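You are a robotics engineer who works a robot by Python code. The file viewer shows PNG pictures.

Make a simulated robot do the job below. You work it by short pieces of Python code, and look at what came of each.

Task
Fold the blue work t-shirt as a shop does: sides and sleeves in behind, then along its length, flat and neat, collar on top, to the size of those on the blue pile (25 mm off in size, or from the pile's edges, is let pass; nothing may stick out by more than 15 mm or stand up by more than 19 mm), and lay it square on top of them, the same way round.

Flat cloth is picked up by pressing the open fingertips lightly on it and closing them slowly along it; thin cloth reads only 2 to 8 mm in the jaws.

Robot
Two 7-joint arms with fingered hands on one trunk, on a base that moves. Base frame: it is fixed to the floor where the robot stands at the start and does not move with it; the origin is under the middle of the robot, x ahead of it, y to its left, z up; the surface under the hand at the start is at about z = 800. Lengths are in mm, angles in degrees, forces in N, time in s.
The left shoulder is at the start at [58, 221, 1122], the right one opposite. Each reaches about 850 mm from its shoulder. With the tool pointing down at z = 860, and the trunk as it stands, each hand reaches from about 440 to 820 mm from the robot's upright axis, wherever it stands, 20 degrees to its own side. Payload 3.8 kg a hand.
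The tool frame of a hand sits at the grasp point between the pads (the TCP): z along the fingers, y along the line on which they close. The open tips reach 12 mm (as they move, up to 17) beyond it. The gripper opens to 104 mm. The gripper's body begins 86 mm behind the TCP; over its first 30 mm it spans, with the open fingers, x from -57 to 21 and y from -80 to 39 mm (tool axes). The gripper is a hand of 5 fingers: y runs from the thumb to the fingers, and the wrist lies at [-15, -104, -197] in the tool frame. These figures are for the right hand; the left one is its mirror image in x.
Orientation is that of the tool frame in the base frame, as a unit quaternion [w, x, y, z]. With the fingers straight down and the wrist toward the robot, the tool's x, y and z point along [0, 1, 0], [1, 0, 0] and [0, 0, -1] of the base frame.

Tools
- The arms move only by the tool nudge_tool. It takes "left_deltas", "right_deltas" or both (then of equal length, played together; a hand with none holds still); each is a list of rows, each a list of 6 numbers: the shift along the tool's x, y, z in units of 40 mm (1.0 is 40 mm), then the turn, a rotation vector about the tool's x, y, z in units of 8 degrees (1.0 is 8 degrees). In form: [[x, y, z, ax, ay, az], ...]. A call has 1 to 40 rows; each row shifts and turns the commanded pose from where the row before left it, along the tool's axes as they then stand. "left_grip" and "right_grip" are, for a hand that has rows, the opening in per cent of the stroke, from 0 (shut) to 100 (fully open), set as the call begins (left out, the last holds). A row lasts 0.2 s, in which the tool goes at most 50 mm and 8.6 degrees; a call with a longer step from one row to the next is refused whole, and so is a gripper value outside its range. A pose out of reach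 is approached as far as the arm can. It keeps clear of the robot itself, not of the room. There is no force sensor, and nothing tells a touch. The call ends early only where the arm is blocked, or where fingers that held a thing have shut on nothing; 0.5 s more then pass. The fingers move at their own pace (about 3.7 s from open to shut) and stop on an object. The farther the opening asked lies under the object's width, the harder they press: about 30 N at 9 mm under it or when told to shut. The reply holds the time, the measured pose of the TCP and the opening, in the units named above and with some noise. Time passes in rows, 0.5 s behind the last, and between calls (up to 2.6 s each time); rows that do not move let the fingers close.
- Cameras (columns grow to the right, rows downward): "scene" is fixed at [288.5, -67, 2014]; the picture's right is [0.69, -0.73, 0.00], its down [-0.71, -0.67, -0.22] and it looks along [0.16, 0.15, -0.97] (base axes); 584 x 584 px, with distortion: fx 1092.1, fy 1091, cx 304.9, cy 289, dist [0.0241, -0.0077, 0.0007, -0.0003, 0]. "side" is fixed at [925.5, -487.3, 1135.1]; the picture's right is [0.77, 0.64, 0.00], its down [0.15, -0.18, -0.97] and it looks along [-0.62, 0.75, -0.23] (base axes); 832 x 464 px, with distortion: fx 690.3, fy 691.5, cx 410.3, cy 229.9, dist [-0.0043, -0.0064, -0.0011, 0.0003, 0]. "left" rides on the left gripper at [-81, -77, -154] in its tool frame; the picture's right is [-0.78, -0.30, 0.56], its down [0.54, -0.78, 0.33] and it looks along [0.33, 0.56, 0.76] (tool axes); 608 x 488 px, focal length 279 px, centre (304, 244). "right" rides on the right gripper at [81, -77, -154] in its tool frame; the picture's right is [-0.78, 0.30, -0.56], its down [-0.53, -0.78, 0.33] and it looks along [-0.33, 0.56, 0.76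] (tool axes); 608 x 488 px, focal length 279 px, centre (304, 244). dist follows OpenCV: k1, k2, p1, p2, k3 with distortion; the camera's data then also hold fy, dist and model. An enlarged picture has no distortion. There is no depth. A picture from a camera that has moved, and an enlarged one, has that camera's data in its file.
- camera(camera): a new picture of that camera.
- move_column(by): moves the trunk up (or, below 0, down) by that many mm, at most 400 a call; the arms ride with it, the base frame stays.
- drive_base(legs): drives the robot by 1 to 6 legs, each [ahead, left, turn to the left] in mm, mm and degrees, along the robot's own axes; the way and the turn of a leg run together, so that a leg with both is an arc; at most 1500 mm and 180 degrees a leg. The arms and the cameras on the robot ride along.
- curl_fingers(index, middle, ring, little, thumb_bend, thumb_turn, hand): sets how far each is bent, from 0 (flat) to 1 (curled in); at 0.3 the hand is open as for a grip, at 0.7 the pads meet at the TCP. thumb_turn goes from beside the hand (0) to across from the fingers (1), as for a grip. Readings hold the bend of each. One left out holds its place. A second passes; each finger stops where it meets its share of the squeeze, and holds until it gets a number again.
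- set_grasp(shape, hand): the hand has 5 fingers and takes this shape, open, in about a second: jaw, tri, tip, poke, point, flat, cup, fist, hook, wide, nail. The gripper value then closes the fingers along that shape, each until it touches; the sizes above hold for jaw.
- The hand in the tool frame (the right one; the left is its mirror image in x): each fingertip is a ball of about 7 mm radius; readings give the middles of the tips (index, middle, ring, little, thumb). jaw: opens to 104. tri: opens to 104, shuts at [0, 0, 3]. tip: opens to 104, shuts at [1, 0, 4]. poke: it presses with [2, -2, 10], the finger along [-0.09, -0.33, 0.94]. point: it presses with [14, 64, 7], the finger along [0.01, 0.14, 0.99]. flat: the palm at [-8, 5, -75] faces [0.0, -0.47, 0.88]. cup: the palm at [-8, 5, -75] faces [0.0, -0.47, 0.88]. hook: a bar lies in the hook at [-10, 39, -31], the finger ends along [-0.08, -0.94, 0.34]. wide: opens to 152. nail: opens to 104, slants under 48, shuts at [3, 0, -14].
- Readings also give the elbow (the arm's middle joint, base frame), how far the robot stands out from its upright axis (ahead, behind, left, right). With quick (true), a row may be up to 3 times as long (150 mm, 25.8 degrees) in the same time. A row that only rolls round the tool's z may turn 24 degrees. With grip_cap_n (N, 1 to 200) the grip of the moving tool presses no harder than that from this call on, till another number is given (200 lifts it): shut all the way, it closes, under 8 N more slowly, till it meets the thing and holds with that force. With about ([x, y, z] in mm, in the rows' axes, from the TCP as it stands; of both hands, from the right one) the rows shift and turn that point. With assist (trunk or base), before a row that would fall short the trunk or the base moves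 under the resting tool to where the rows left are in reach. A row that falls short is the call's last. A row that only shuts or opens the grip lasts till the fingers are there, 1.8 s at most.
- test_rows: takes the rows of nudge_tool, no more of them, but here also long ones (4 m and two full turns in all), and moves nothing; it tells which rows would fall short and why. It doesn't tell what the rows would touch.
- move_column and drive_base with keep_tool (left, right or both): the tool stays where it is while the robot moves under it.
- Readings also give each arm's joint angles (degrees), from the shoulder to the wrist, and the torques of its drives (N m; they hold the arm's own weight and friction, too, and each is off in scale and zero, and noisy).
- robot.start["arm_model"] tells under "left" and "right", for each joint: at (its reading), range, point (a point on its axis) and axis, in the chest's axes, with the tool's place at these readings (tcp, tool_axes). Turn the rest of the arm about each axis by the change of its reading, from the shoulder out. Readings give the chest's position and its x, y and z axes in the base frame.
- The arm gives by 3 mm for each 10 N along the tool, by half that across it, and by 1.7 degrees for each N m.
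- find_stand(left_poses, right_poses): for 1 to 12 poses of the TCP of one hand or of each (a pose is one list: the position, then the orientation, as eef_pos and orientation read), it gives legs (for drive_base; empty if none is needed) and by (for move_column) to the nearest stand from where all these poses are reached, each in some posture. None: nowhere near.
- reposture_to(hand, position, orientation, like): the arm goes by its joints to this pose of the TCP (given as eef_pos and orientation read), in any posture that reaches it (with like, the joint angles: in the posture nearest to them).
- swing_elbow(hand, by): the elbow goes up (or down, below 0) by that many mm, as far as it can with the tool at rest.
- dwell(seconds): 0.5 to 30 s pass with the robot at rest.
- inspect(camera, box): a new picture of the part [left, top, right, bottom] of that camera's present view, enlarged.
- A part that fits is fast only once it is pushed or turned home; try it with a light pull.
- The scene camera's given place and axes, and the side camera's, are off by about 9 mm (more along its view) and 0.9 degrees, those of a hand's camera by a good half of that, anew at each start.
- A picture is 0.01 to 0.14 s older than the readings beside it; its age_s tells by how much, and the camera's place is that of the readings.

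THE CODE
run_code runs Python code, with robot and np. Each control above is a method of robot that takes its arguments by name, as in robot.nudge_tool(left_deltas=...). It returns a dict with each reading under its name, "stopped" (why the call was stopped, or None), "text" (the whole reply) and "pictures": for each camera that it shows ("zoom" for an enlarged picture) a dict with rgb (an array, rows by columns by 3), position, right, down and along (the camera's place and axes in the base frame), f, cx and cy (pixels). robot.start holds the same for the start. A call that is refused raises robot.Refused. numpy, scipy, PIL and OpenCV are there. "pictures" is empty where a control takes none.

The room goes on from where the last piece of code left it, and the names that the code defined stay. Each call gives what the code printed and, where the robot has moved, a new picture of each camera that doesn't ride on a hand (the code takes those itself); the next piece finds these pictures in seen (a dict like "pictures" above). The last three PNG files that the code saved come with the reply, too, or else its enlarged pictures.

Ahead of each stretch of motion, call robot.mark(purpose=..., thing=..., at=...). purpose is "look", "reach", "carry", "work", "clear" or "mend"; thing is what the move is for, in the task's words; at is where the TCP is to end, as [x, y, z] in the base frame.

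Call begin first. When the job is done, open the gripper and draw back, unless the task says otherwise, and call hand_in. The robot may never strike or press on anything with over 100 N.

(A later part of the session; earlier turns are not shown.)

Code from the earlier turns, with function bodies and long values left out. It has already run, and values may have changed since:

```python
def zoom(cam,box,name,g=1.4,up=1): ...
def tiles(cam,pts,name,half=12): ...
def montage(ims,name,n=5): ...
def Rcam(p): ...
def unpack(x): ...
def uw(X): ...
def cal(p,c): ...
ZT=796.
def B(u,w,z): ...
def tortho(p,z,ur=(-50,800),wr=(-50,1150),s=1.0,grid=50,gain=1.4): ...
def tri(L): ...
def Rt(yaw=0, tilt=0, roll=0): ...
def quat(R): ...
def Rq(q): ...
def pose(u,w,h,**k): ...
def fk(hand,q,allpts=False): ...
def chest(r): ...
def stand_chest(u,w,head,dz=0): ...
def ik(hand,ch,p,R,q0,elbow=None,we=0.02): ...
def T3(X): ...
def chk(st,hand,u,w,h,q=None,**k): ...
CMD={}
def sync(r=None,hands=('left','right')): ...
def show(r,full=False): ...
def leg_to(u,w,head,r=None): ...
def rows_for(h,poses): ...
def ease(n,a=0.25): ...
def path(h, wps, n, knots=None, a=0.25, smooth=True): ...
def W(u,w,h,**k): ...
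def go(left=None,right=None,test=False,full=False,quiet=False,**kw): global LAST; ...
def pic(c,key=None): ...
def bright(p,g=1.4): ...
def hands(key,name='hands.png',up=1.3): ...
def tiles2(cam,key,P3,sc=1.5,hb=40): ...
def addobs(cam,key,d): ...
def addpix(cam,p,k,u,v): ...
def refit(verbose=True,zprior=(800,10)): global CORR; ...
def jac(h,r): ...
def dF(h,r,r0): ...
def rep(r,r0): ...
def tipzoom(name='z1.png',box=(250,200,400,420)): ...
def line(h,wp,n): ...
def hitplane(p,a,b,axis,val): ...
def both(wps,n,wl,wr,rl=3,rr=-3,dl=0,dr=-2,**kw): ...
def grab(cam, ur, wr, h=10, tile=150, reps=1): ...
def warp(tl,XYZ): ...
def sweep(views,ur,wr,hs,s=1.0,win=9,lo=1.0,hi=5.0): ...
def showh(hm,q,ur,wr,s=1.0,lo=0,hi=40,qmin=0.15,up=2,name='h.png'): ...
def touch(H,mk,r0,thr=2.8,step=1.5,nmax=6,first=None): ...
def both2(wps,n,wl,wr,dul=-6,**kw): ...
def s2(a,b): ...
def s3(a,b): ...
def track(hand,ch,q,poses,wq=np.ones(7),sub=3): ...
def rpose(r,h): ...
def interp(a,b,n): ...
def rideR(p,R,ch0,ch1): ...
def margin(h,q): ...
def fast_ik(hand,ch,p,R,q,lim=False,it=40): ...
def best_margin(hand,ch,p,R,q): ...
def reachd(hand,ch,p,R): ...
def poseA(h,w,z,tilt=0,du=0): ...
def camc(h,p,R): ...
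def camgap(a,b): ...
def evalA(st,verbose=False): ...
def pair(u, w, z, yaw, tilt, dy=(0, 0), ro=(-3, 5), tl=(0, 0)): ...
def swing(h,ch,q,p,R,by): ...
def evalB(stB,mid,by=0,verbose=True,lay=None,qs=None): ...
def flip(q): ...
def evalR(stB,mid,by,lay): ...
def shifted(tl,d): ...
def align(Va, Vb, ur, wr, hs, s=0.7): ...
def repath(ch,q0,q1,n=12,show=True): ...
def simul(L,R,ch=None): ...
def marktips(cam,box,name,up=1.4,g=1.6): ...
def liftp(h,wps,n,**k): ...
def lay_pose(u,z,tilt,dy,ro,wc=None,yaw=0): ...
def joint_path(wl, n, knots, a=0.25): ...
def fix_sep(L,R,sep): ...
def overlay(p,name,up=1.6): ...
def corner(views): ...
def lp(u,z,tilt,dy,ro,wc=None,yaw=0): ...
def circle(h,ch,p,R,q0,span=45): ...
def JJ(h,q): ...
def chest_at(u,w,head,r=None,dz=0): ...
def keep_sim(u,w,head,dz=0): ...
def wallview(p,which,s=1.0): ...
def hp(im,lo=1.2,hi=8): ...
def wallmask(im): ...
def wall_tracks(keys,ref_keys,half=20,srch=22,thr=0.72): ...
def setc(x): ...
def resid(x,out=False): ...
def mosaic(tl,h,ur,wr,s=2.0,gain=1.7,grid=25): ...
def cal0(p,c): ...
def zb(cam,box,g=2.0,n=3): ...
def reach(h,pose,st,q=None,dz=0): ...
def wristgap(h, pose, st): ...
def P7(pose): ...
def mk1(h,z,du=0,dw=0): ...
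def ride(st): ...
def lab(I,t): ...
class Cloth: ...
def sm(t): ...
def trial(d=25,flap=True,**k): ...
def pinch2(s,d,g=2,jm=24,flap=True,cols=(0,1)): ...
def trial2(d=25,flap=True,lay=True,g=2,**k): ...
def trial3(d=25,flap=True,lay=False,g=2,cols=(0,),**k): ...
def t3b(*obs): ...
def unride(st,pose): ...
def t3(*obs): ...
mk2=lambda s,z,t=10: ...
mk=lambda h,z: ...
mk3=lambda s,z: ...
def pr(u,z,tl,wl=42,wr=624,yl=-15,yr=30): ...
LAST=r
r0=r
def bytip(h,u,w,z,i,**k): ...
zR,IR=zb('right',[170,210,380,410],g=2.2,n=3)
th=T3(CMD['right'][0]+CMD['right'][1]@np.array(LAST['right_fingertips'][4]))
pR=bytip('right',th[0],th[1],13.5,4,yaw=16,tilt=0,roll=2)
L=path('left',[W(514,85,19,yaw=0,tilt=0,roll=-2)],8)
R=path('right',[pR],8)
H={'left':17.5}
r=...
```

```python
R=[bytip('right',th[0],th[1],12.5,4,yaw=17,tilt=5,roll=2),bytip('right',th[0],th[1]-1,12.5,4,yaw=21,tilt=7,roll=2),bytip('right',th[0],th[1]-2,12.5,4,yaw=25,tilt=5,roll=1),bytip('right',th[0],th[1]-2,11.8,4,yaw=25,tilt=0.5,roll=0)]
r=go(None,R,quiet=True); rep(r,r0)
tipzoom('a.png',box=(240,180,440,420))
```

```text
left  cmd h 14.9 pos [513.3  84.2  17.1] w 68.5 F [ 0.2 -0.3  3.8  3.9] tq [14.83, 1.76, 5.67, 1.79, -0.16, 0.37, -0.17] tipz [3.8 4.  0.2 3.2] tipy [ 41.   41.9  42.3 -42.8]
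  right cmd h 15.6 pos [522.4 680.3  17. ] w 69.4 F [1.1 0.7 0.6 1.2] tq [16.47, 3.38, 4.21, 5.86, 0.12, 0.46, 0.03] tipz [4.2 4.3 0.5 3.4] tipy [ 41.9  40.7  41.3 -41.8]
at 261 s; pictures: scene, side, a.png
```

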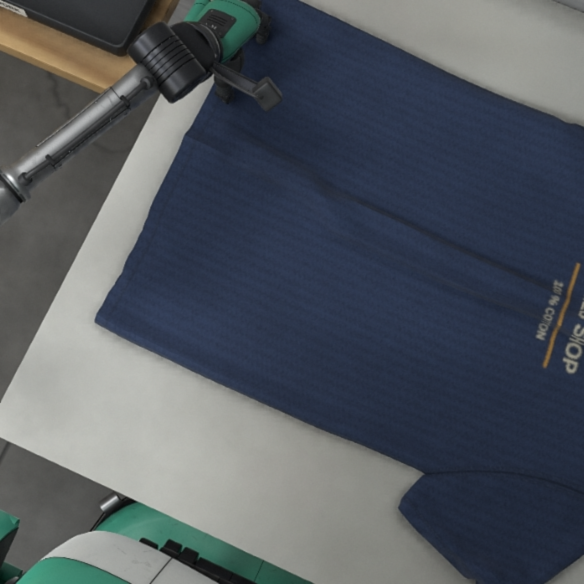

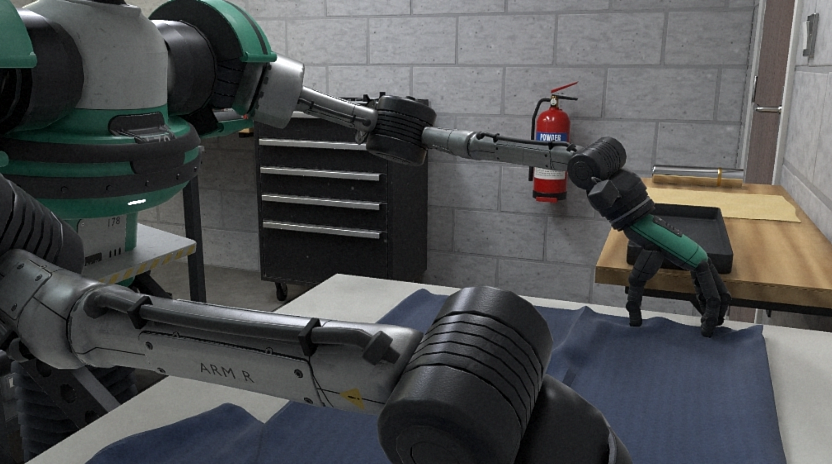

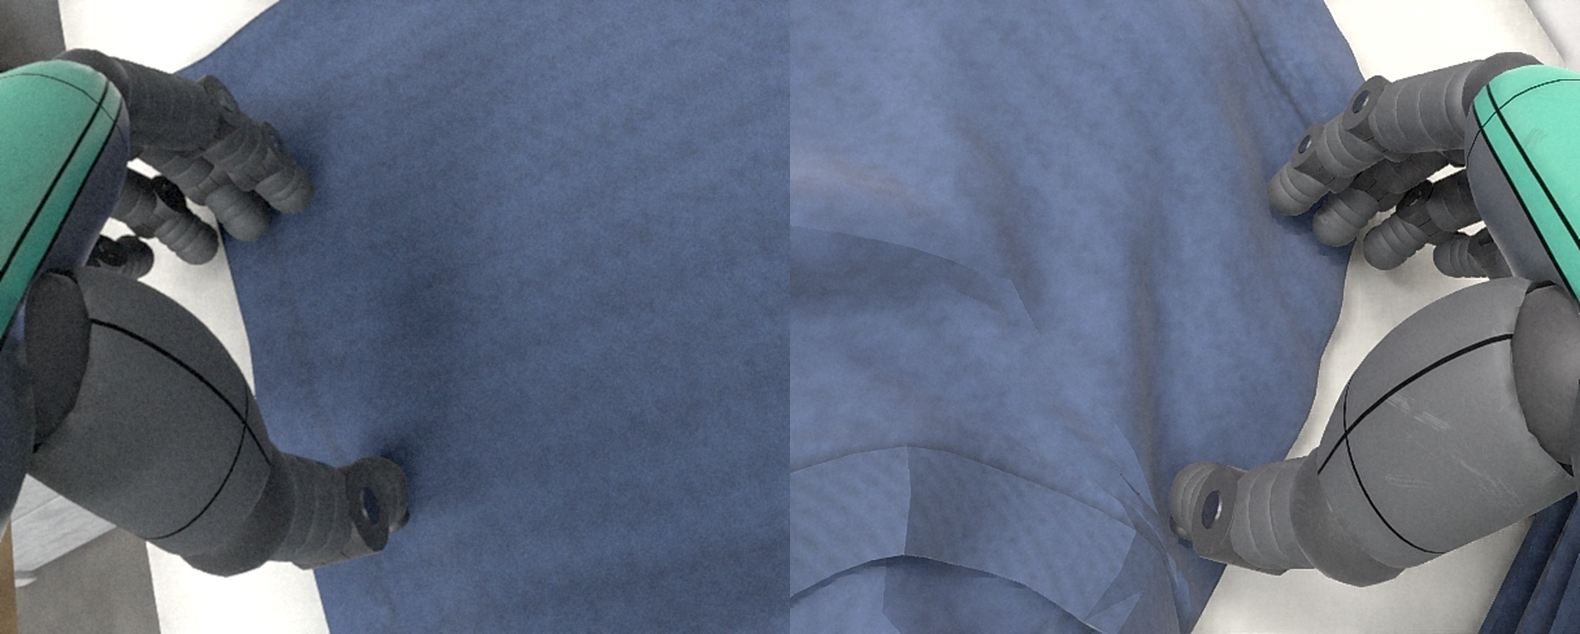

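```python
robot.mark(purpose='work',thing='far side and sleeve of the blue work t-shirt, folded in behind',at=[float(v) for v in B(540,690,ZT+30)])
pL=W(514,85,15.6,yaw=0,tilt=0,roll=-2); pR=(CMD['right'][0]+[0,0,-1.0],CMD['right'][1])
r=go([pL]*8,[pR]*8,quiet=True,left_grip=18,right_grip=18); rep(r,r0)
tipzoom('a.png',box=(240,180,440,420))
```

```text
left  cmd h 15.6 pos [513.1  84.2  17.4] w 9.7 F [ 1.2 -0.3  2.8  3.7] tq [14.99, 1.96, 5.71, 2.26, -0.17, 0.3, -0.11] tipz [2.8 4.  0.2 2.4] tipy [  8.9  11.3   4.6 -12. ]
  right cmd h 14.6 pos [522.1 680.7  16.1] w 6.4 F [1.1 0.9 2.3 2.7] tq [16.18, 2.97, 3.63, 5.16, 0.06, 0.32, 0.0] tipz [ 4.2  3.8 -0.8  2.1] tipy [  7.7   6.8   1.3 -14.3]
at 264 s; pictures: scene, side, a.png
```

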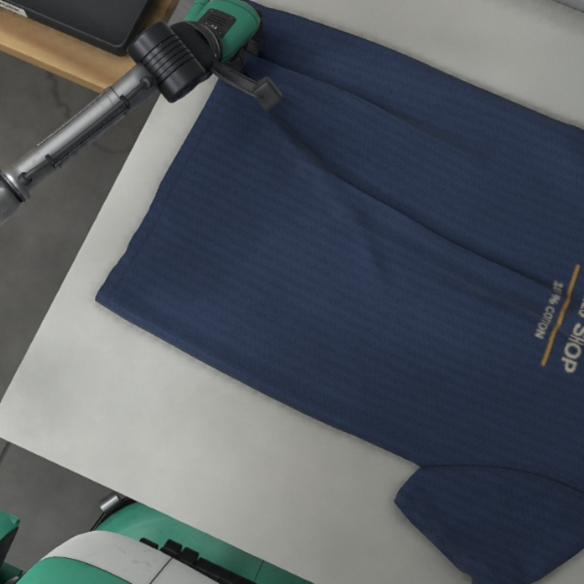

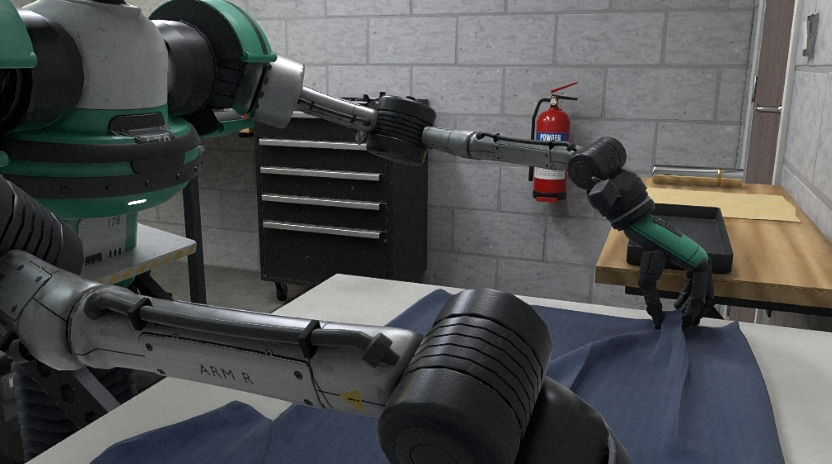

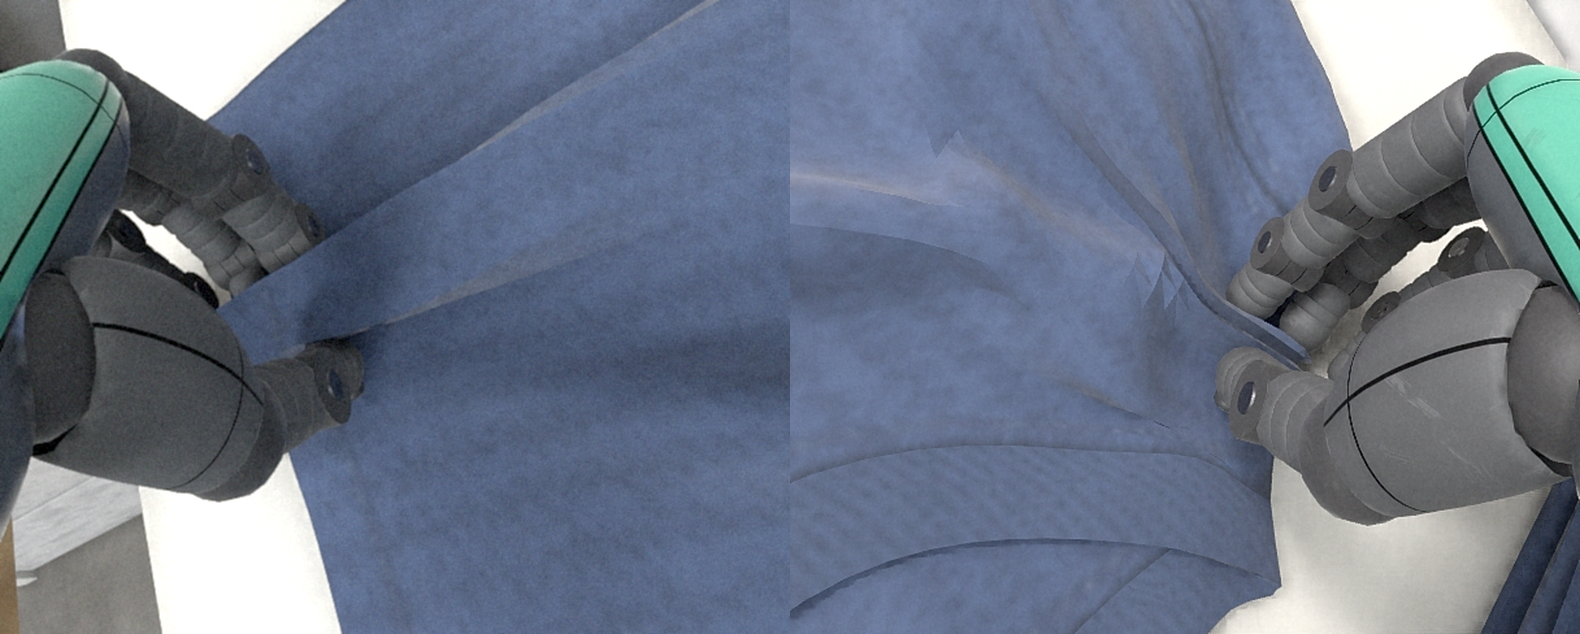

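```python
zR,IR=zb('right',[230,265,340,355],g=2.2,n=5)
montage([IR,tortho(cal(pic('right'),'right'),ZT+7,ur=(420,680),wr=(520,780),s=2.44,grid=25,gain=2.2)],'a.png',2)
print(LAST['right_fingertips'],LAST['right_bend'])
```

```text
[[5.9, 7.7, 4.2], [-11.4, 6.8, 3.8], [-28.5, 1.3, -0.8], [-43.2, 3.1, -11.9], [1.6, -14.3, 2.1]] [0.7, 0.7, 0.71, 0.71, 0.65, 1.0]
at 264 s; pictures: a.png
```

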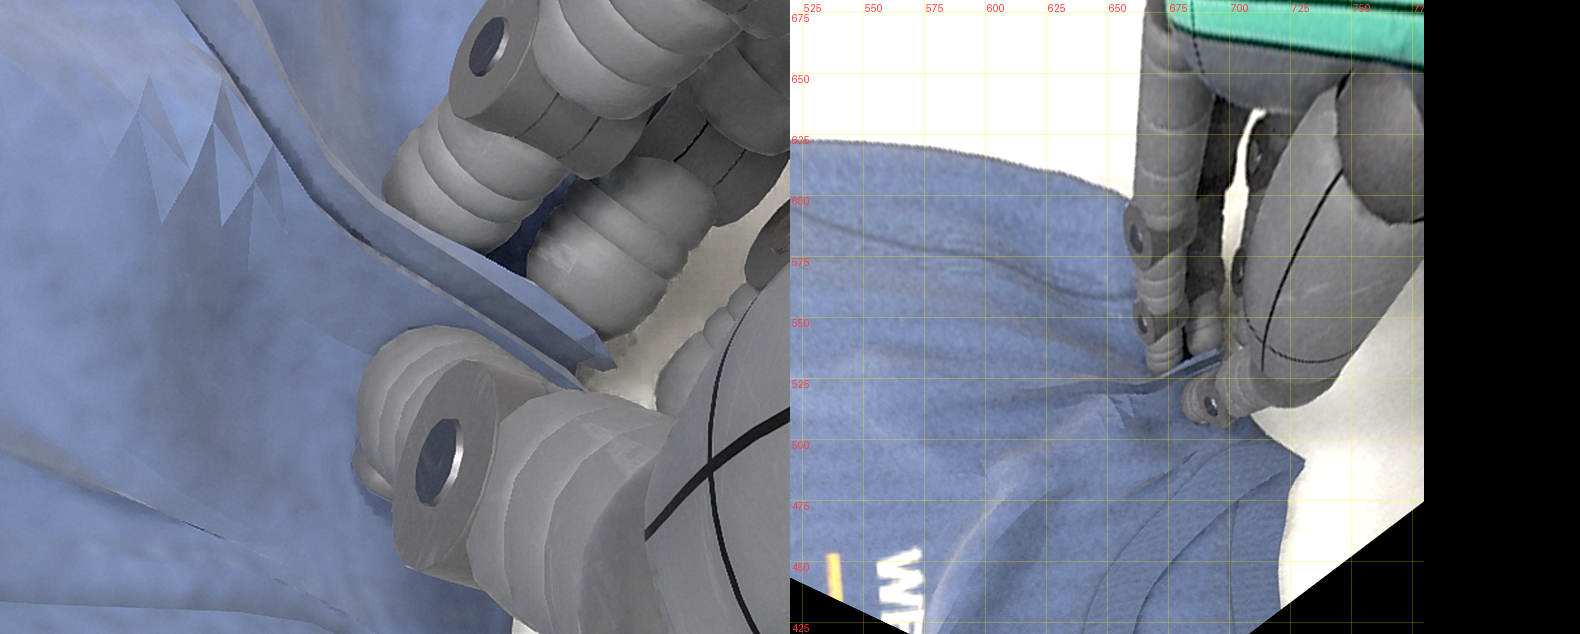

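```python
r=go([pL]*4,[pR]*4,quiet=True,left_grip=0,right_grip=0); rep(r,r0)
L=path('left',[W(500,85,45,yaw=0,tilt=2,roll=-2),W(440,84,125,yaw=0,tilt=5,roll=-2)],8); R=path('right',[W(507,682,45,yaw=22,tilt=2),W(443,686,125,yaw=14,tilt=5)],8)
r=go(L,R,quiet=True); rep(r,r0)
tipzoom('a.png',box=(200,180,500,460))
```

```text
left  cmd h 15.6 pos [513.   84.2  17.8] w 0.0 F [ 1.4 -0.1  2.9  4.2] tq [14.72, 2.68, 5.53, 2.21, -0.17, 0.25, -0.13] tipz [ 5.1  3.1 -0.2  1.6] tipy [ 6.4  5.9  1.1 -8.2]
  right cmd h 14.6 pos [521.9 680.6  16.5] w 0.0 F [0.8 0.7 2.4 2.7] tq [15.76, 3.03, 3.88, 5.24, -0.02, 0.38, 0.02] tipz [4.9 3.6 0.3 2.3] tipy [ 5.   4.6 -0.7 -9.2]
  left  cmd h 125.0 pos [438.5  83.2 125.1] w 0.0 F [0.  1.3 0.1 0.6] tq [14.64, 2.63, 8.74, 1.36, -0.48, 0.54, -0.11] tipz [5.7 3.2 0.4 2.6] tipy [ 6.6  5.2 -0.4 -9. ]
  right cmd h 125.0 pos [442.6 685.9 126.2] w 0.0 F [ 0.  -2.3  0.3  1.2] tq [13.61, 5.24, 8.01, 3.48, -0.19, 0.67, 0.05] tipz [5.9 4.6 0.3 2. ] tipy [ 6.5  4.4 -0.7 -8.5]
at 268 s; pictures: scene, side, a.png
```

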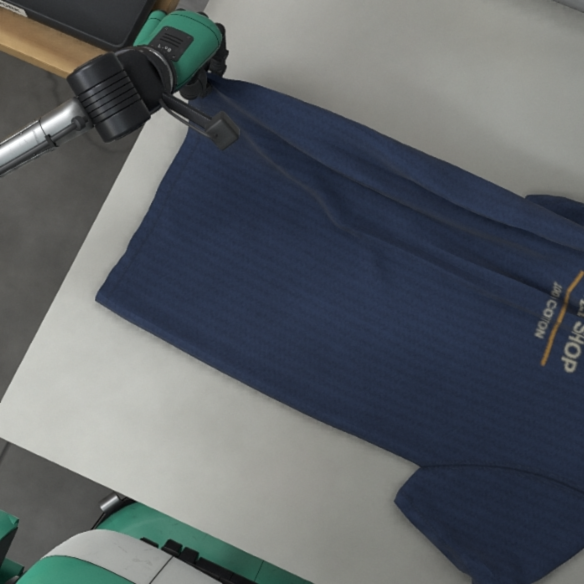

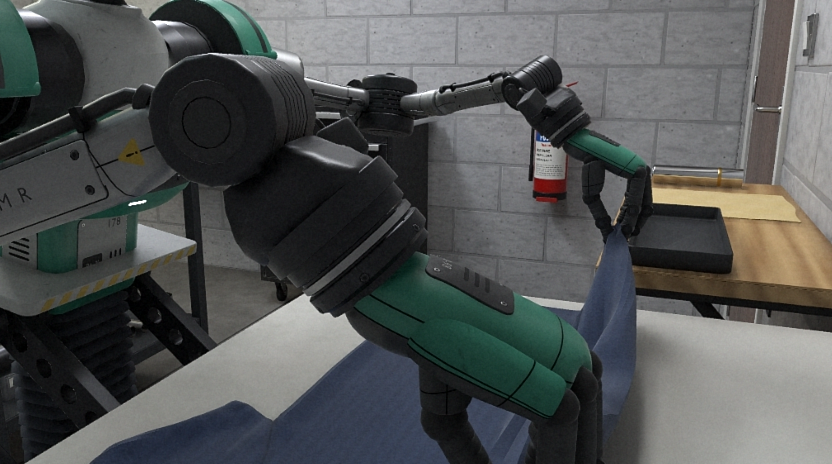

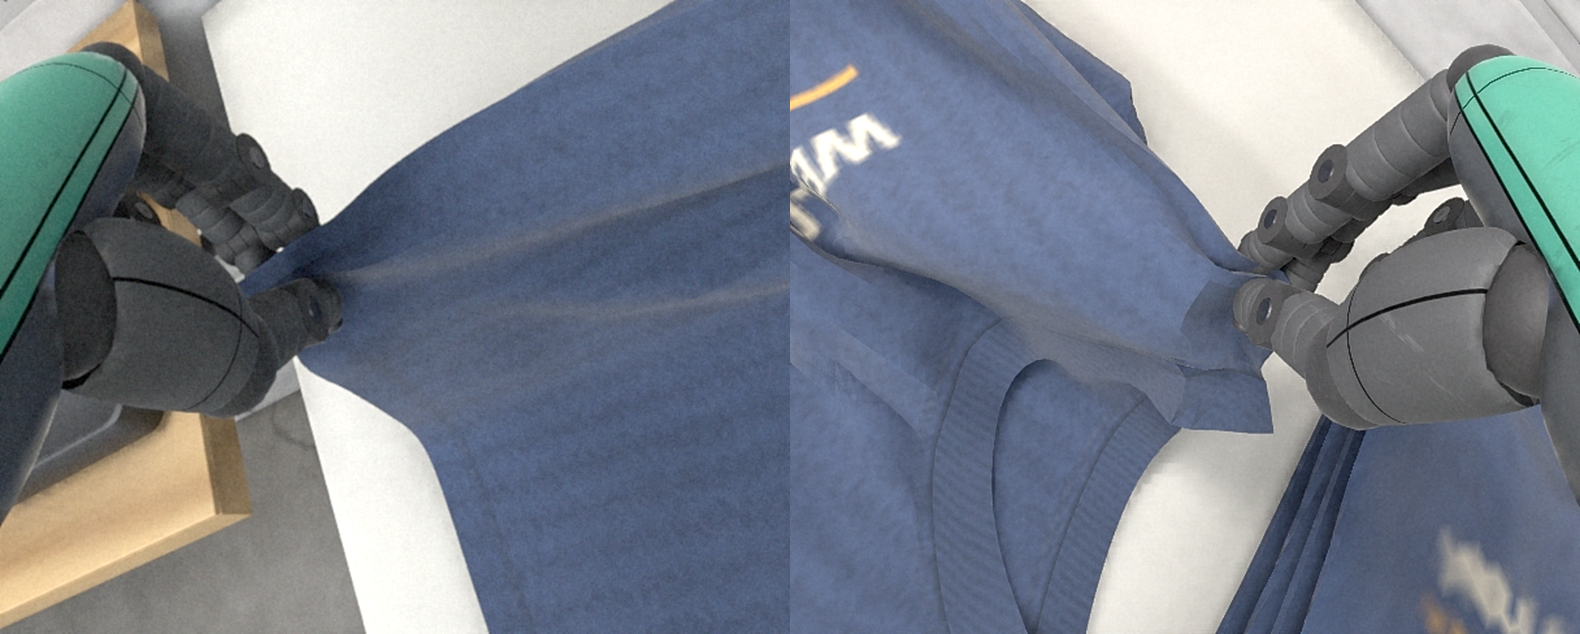

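```python
def pr2(u,z,tl,yr=8,wl=85,wr=686): return W(u,wl,z,yaw=0,tilt=tl,roll=-2),W(u+2,wr,z,yaw=yr,tilt=tl)
wps=[pr2(350,215,6,10),pr2(292,268,8,8)]
L=path('left',[w_[0] for w_ in wps],11); R=path('right',[w_[1] for w_ in wps],11); o=simul(L,R)
r=go(L,R)
hands('e1')
```

```text
left max err 0.1 min margin 15 end q [ 85.  76. -50. 129.  69. -82.  51.] elbow [ -39. -165.  321.] max elbow w -116
right max err 0.3 min margin 24 end q [ 43.  99. -16. 120.  89. -60.  23.] elbow [-128.  845.  373.] max elbow w 846
t 271.0 stopped None base [-190.   332.9] 0.1 chest z 1130.5
left [290.5  84.  268.8] w=0.0 elbow [ -43. -167.  324.] err [-1.5 -1.   0.8] rot [ 0.  -0.1  0.2]
right [293.4 686.3 268.5] w=0.0 elbow [-131.  844.  382.] err [-0.6  0.3  0.5] rot [ 0.1 -0.2  0.1]
at 272 s; pictures: scene, side, hands.png
```

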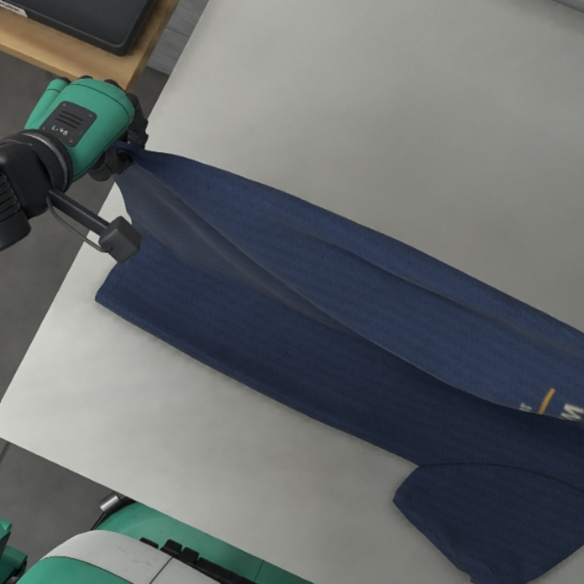

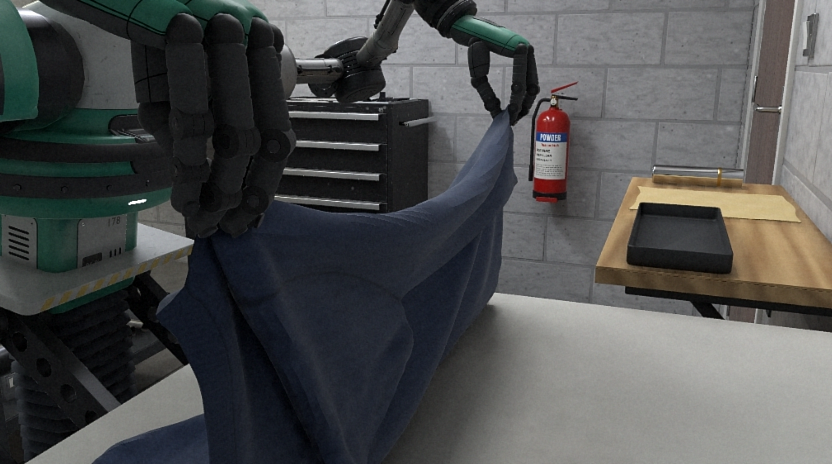

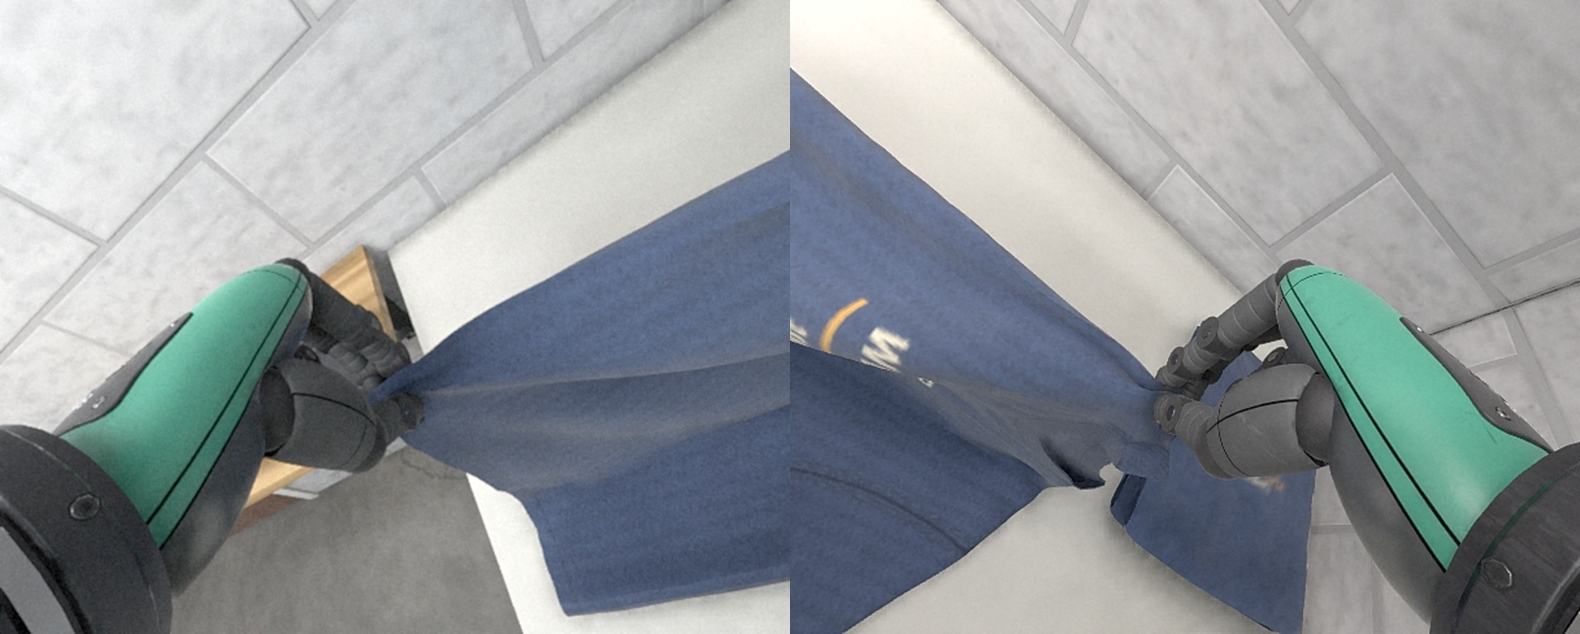

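```python
wps=[pr2(325,225,8,8,80,691),pr2(425,145,12,6,80,692)]
L=path('left',[w_[0] for w_ in wps],12); R=path('right',[w_[1] for w_ in wps],12); o=simul(L,R)
r=go(L,R,quiet=True); rep(r,r0)
hands('e2')
tortho(cal(pic('scene'),'scene'),ZT+7,ur=(0,700),wr=(0,790),s=1.0,grid=50,gain=2.0).save('a.png')
```

```text
left max err 0.1 min margin 15 end q [ 74.  62. -62. 107.  48. -61.  48.] elbow [  17. -133.  272.] max elbow w -133
right max err 0.2 min margin 24 end q [ 46.  60. -24.  98.  56. -61.  15.] elbow [-18. 803. 221.] max elbow w 847
  left  cmd h 145.0 pos [423.8  80.  145.3] w 0.0 F [-2.7  1.3  1.3 -0.3] tq [12.59, 3.16, 8.72, 1.27, -0.75, 0.7, -0.08] tipz [5.7 3.2 0.4 2.6] tipy [ 6.6  5.2 -0.4 -9. ]
  right cmd h 145.0 pos [426.4 692.2 145.9] w 0.0 F [-1.9 -3.3  0.8  0.4] tq [11.53, 6.59, 8.45, 2.88, -0.38, 0.81, 0.05] tipz [5.9 5.  0.3 2. ] tipy [ 6.5  4.7 -0.7 -8.5]
at 275 s; pictures: scene, side, hands.png, a.png
```

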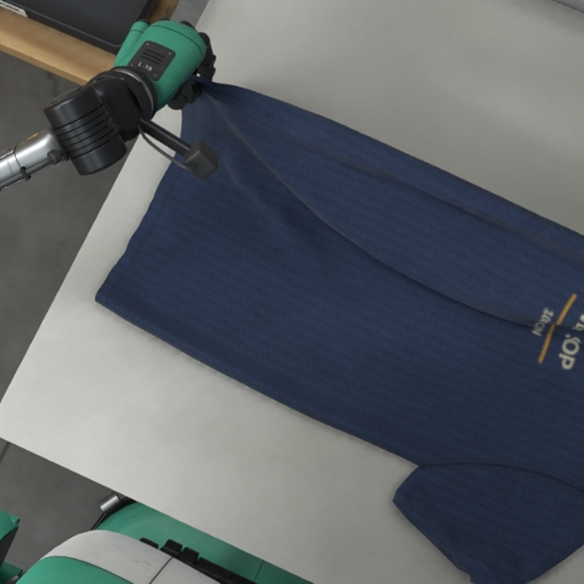

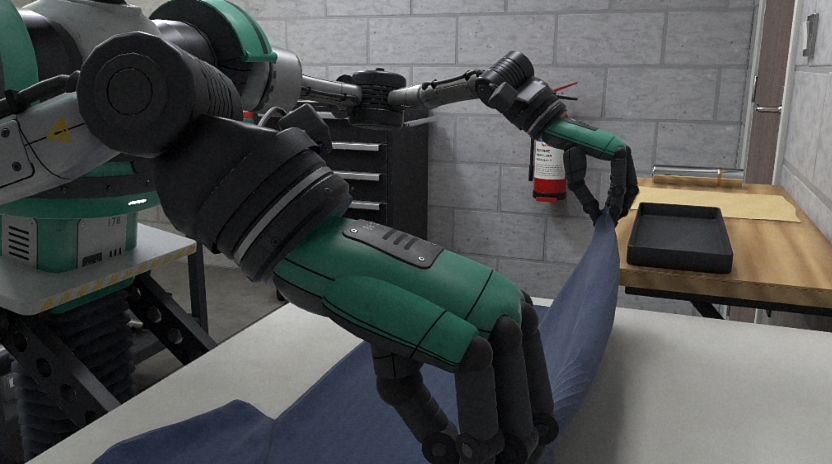

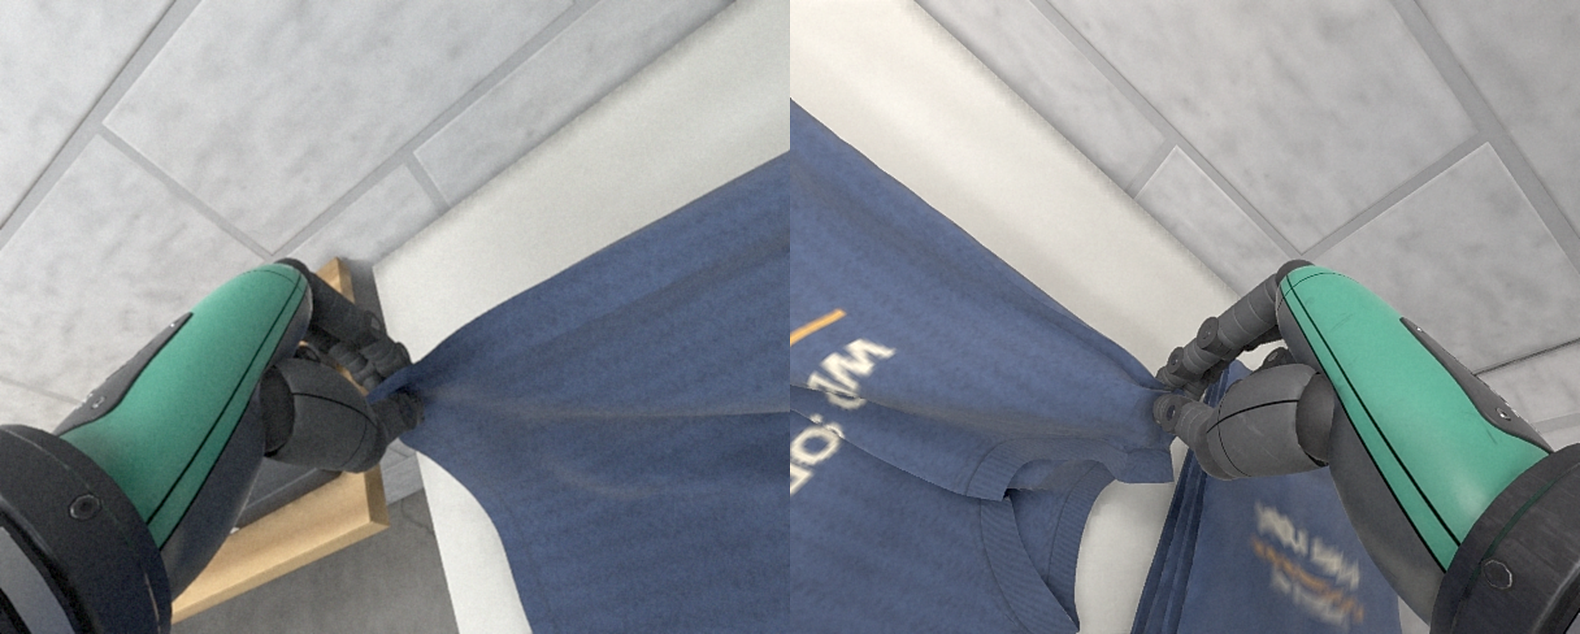

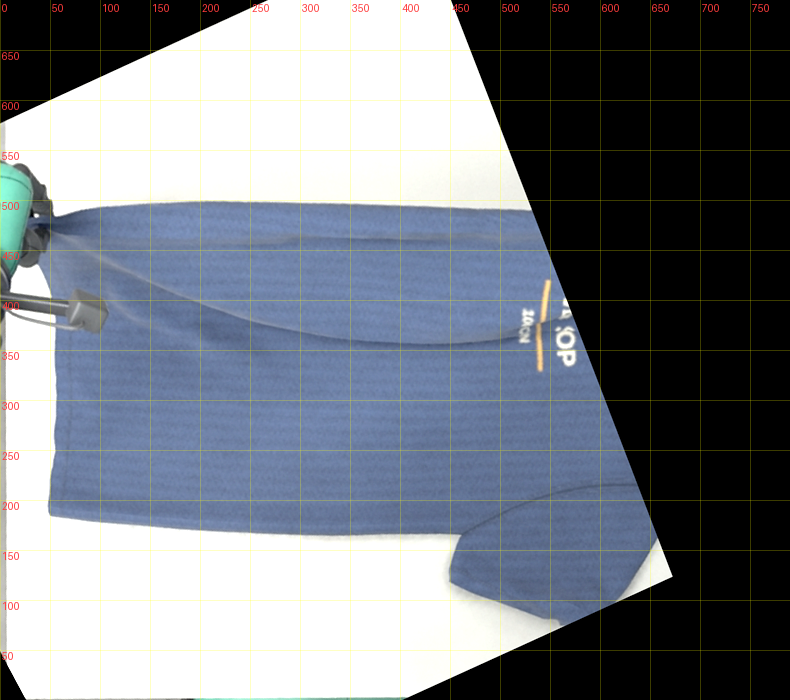

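```python
wps=[pr2(492,135,15,5,80,692),pr2(548,62,18,4,81,690)]
L=path('left',[w_[0] for w_ in wps],11); R=path('right',[w_[1] for w_ in wps],11); o=simul(L,R)
r=go(L,R,quiet=True); rep(r,r0)
hands('e3')
tortho(cal(pic('scene'),'scene'),ZT+7,ur=(0,700),wr=(0,790),s=1.0,grid=50,gain=2.0).save('a.png')
```

```text
left max err 0.1 min margin 39 end q [ 73.  42. -66.  73.  38. -41.  42.] elbow [ 82. -62. 232.] max elbow w -62
right max err 0.1 min margin 47 end q [ 58.  39. -32.  63.  47. -43.   2.] elbow [ 63. 725. 189.] max elbow w 800
  left  cmd h 62.0 pos [546.9  79.9  63.1] w 0.0 F [ 1.2  0.6 -2.  -1. ] tq [16.18, 3.26, 7.99, 3.02, -0.57, 0.8, -0.01] tipz [5.  3.2 0.4 1.1] tipy [ 6.7  5.2 -0.4 -9.1]
  right cmd h 62.0 pos [549.2 689.6  62.4] w 0.0 F [-0.9 -1.2  0.8  0.5] tq [15.93, 4.06, 6.41, 4.89, -0.14, 0.76, 0.03] tipz [5.9 5.  0.3 2. ] tipy [ 6.5  4.7 -0.7 -8.5]
at 278 s; pictures: scene, side, hands.png, a.png
```

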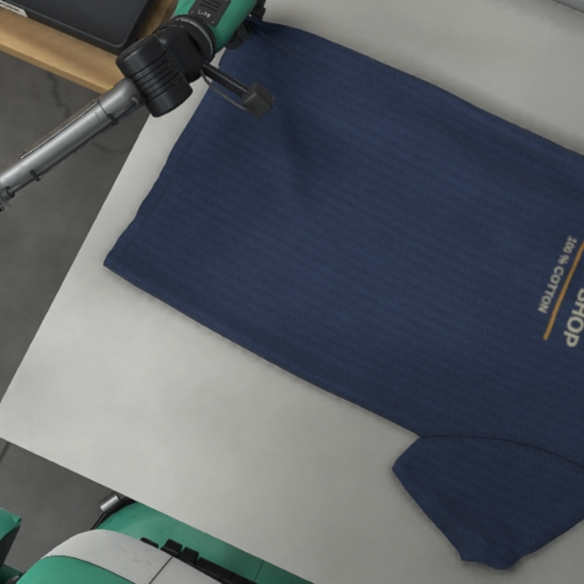

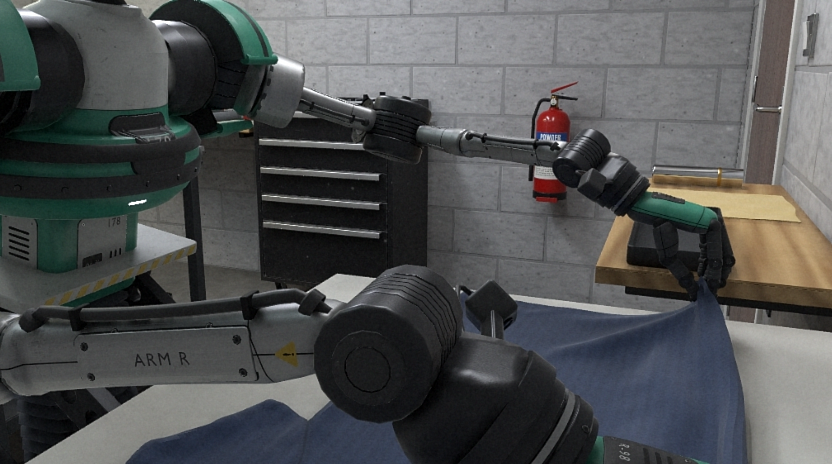

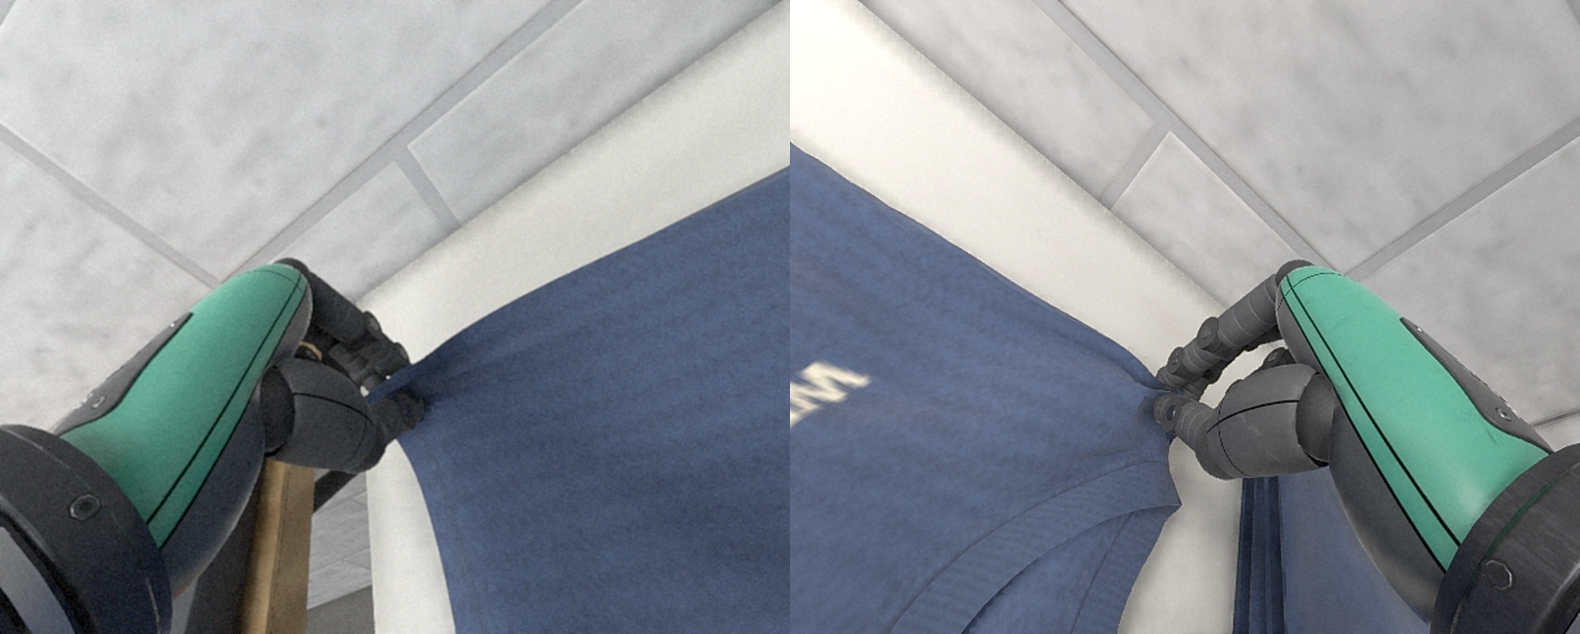

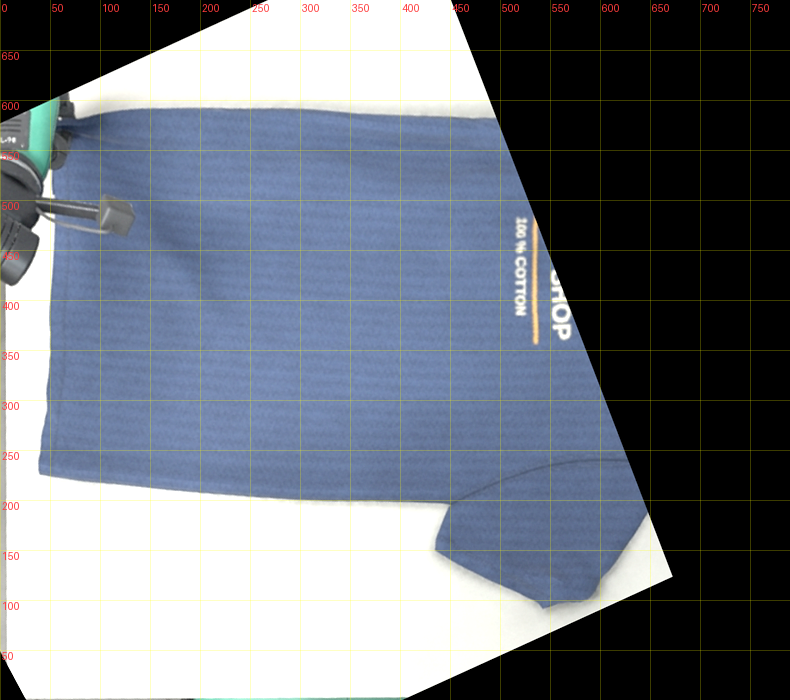

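```python
wps=[pr2(560,28,18,4,84,687)]
L=path('left',[w_[0] for w_ in wps],4); R=path('right',[w_[1] for w_ in wps],4)
r=go(L,R,quiet=True)
robot.mark(purpose='clear',thing='far fold of the blue work t-shirt',at=[float(v) for v in B(588,687,ZT+70)])
wps=[pr2(590,37,16,4,84,687),pr2(588,70,15,4,84,687)]
L=path('left',[w_[0] for w_ in wps],11,knots=[0,0.68,1],a=0.15); R=path('right',[w_[1] for w_ in wps],11,knots=[0,0.68,1],a=0.15); o=simul(L,R)
r=go(L,R,quiet=True,left_grip=58,right_grip=58); rep(r,r0)
hands('e4')
ims=[tortho(cal(pic(c),c),ZT+9,ur=(150,700),wr=(0,790),s=1.0,grid=50,gain=2.0) for c in ('scene','right')]; montage(ims,'a.png',2)
```

```text
left max err 0.2 min margin 49 end q [ 79.  32. -66.  54.  48. -41.  29.] elbow [117. -18. 246.] max elbow w -10
right max err 0.3 min margin 36 end q [ 71.  29. -34.  42.  50. -44.  -9.] elbow [112. 681. 224.] max elbow w 703
  left  cmd h 70.0 pos [586.6  83.5  71.3] w 59.8 F [-0.6 -0.5  0.  -0.7] tq [18.46, 1.34, 6.65, 2.47, -0.28, 0.88, -0.11] tipz [ 4.1  3.7 -0.1  3.1] tipy [ 37.5  37.3  37.6 -37.5]
  right cmd h 70.0 pos [589.7 687.   71.2] w 61.3 F [-1.1  0.4  1.3  0.4] tq [17.75, 2.08, 4.95, 5.43, 0.03, 0.72, -0.02] tipz [3.9 4.5 0.4 2.7] tipy [ 37.3  37.9  37.4 -37.2]
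at 282 s; pictures: scene, side, hands.png, a.png
```

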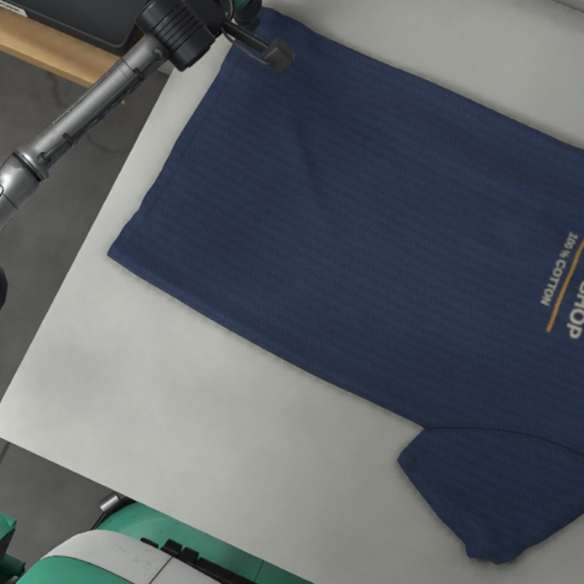

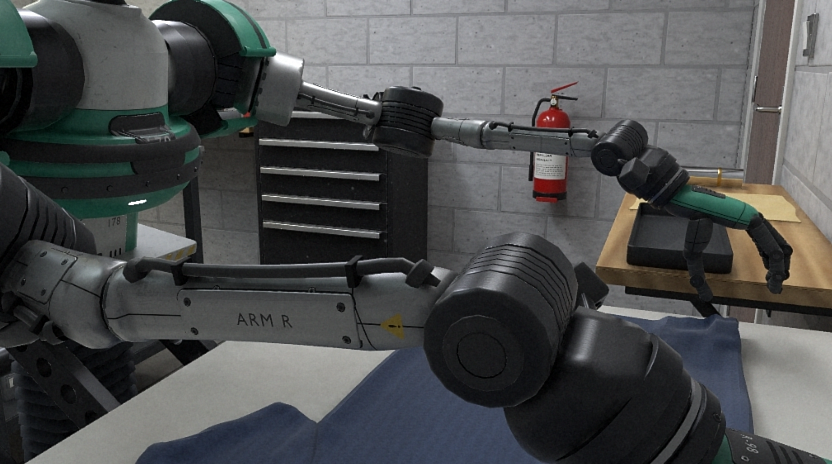

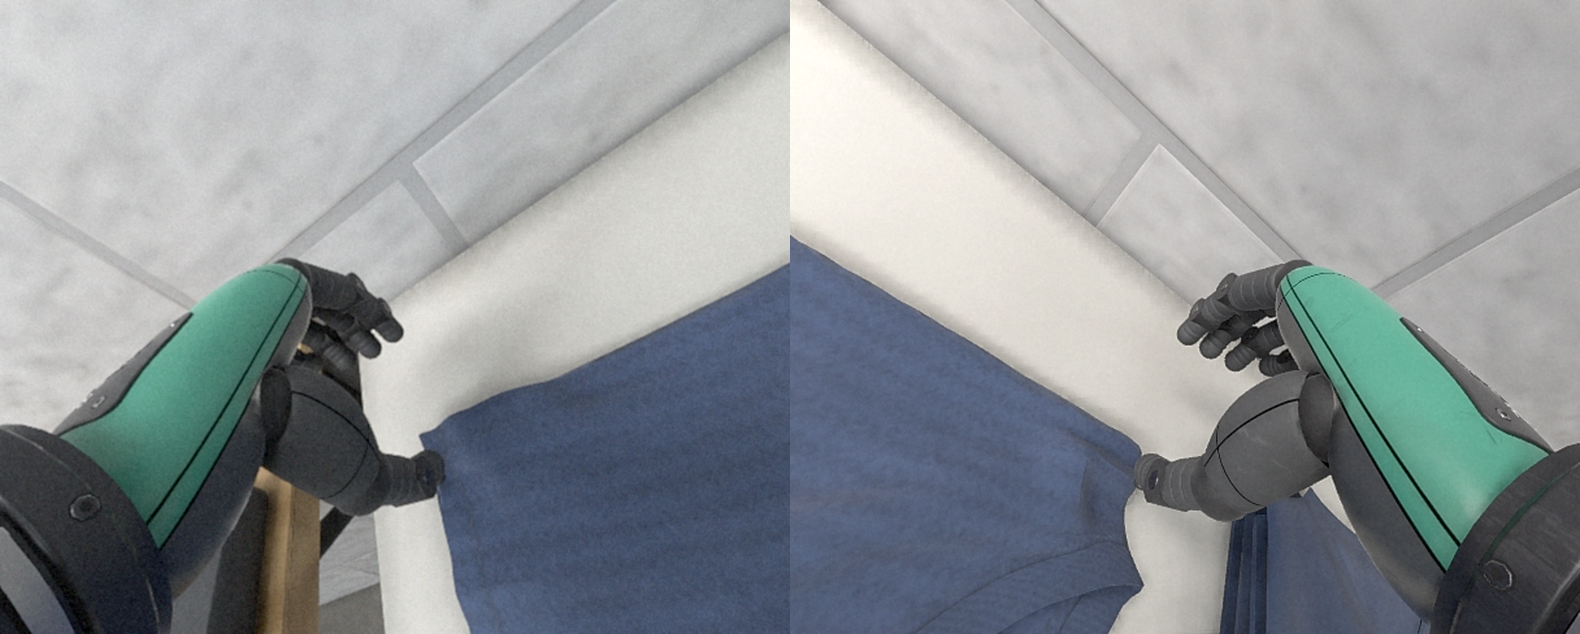

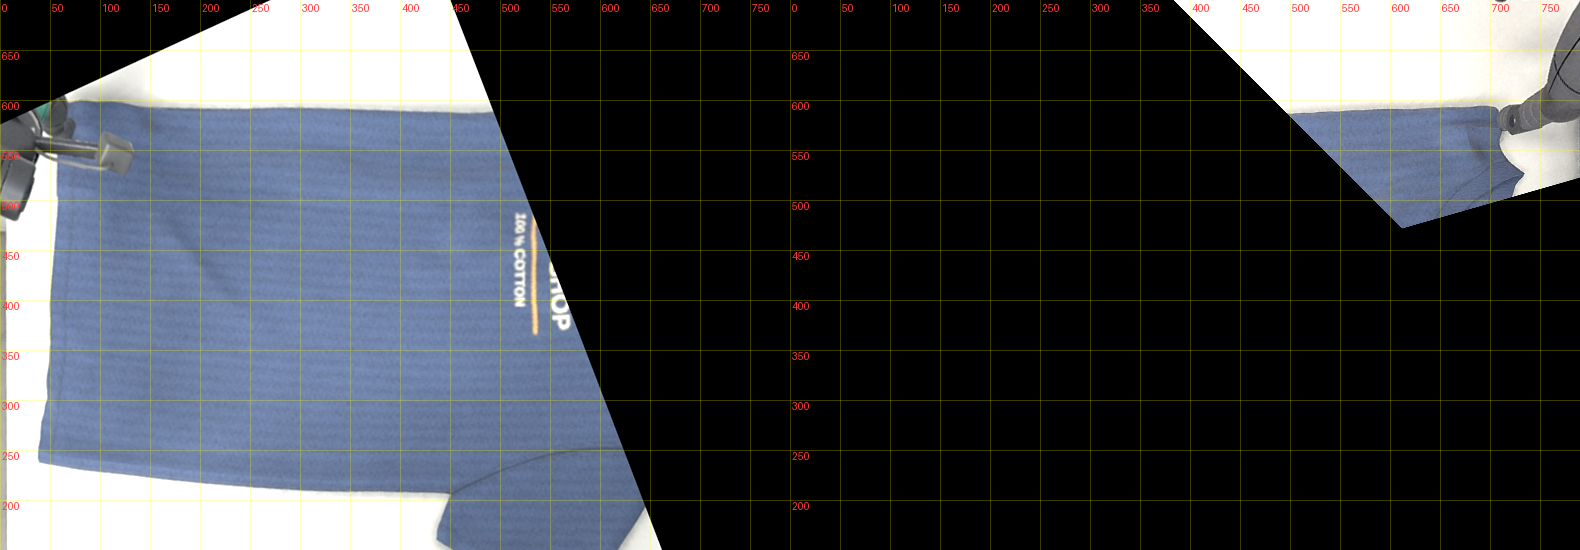

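```python
robot.mark(purpose='reach',thing='near side of the blue work t-shirt',at=[float(v) for v in B(325,680,ZT+18)])
kn=[0,0.3,1]
L=path('left',[W(520,82,105,yaw=0,tilt=10,roll=-2),W(340,75,95,yaw=0,tilt=0,roll=-2)],11,knots=kn); R=path('right',[W(520,686,115,yaw=2,tilt=10),W(330,680,115,yaw=-6,tilt=0)],11,knots=kn); o=simul(L,R)
r=go(L,R,left_grip=66,right_grip=66)
hands('e5')
ur=(80,640); wr=(0,790)
Vs=grab('scene',ur,wr,h=8,tile=200,reps=1); Vr=grab('right',ur,(380,790),h=8,tile=200,reps=1)
montage([mosaic(Vs,7,ur,(0,660),s=1.45,gain=2.8),mosaic(Vr,7,ur,(380,790),s=1.45,gain=2.1)],'a.png',2)
```

```text
left max err 0.3 min margin 27 end q [ 72.  71. -65. 117.  55. -65.  50.] elbow [ -20. -154.  282.] max elbow w -26
right max err 0.0 min margin 28 end q [ 34.  71. -19. 116.  54. -74.  38.] elbow [-64. 828. 244.] max elbow w 828
t 284.7 stopped None base [-190.   332.9] 0.1 chest z 1129.7
left [338.9  74.5  95.7] w=67.3 elbow [ -23. -156.  280.] err [-1.1 -0.5  0.7] rot [-0.5 -0.1  0. ]
right [329.4 679.6 116. ] w=69.0 elbow [-66. 832. 255.] err [-0.6 -0.4  1. ] rot [-0.2 -0.1 -0.3]
at 285 s; pictures: scene, side, hands.png, a.png
```

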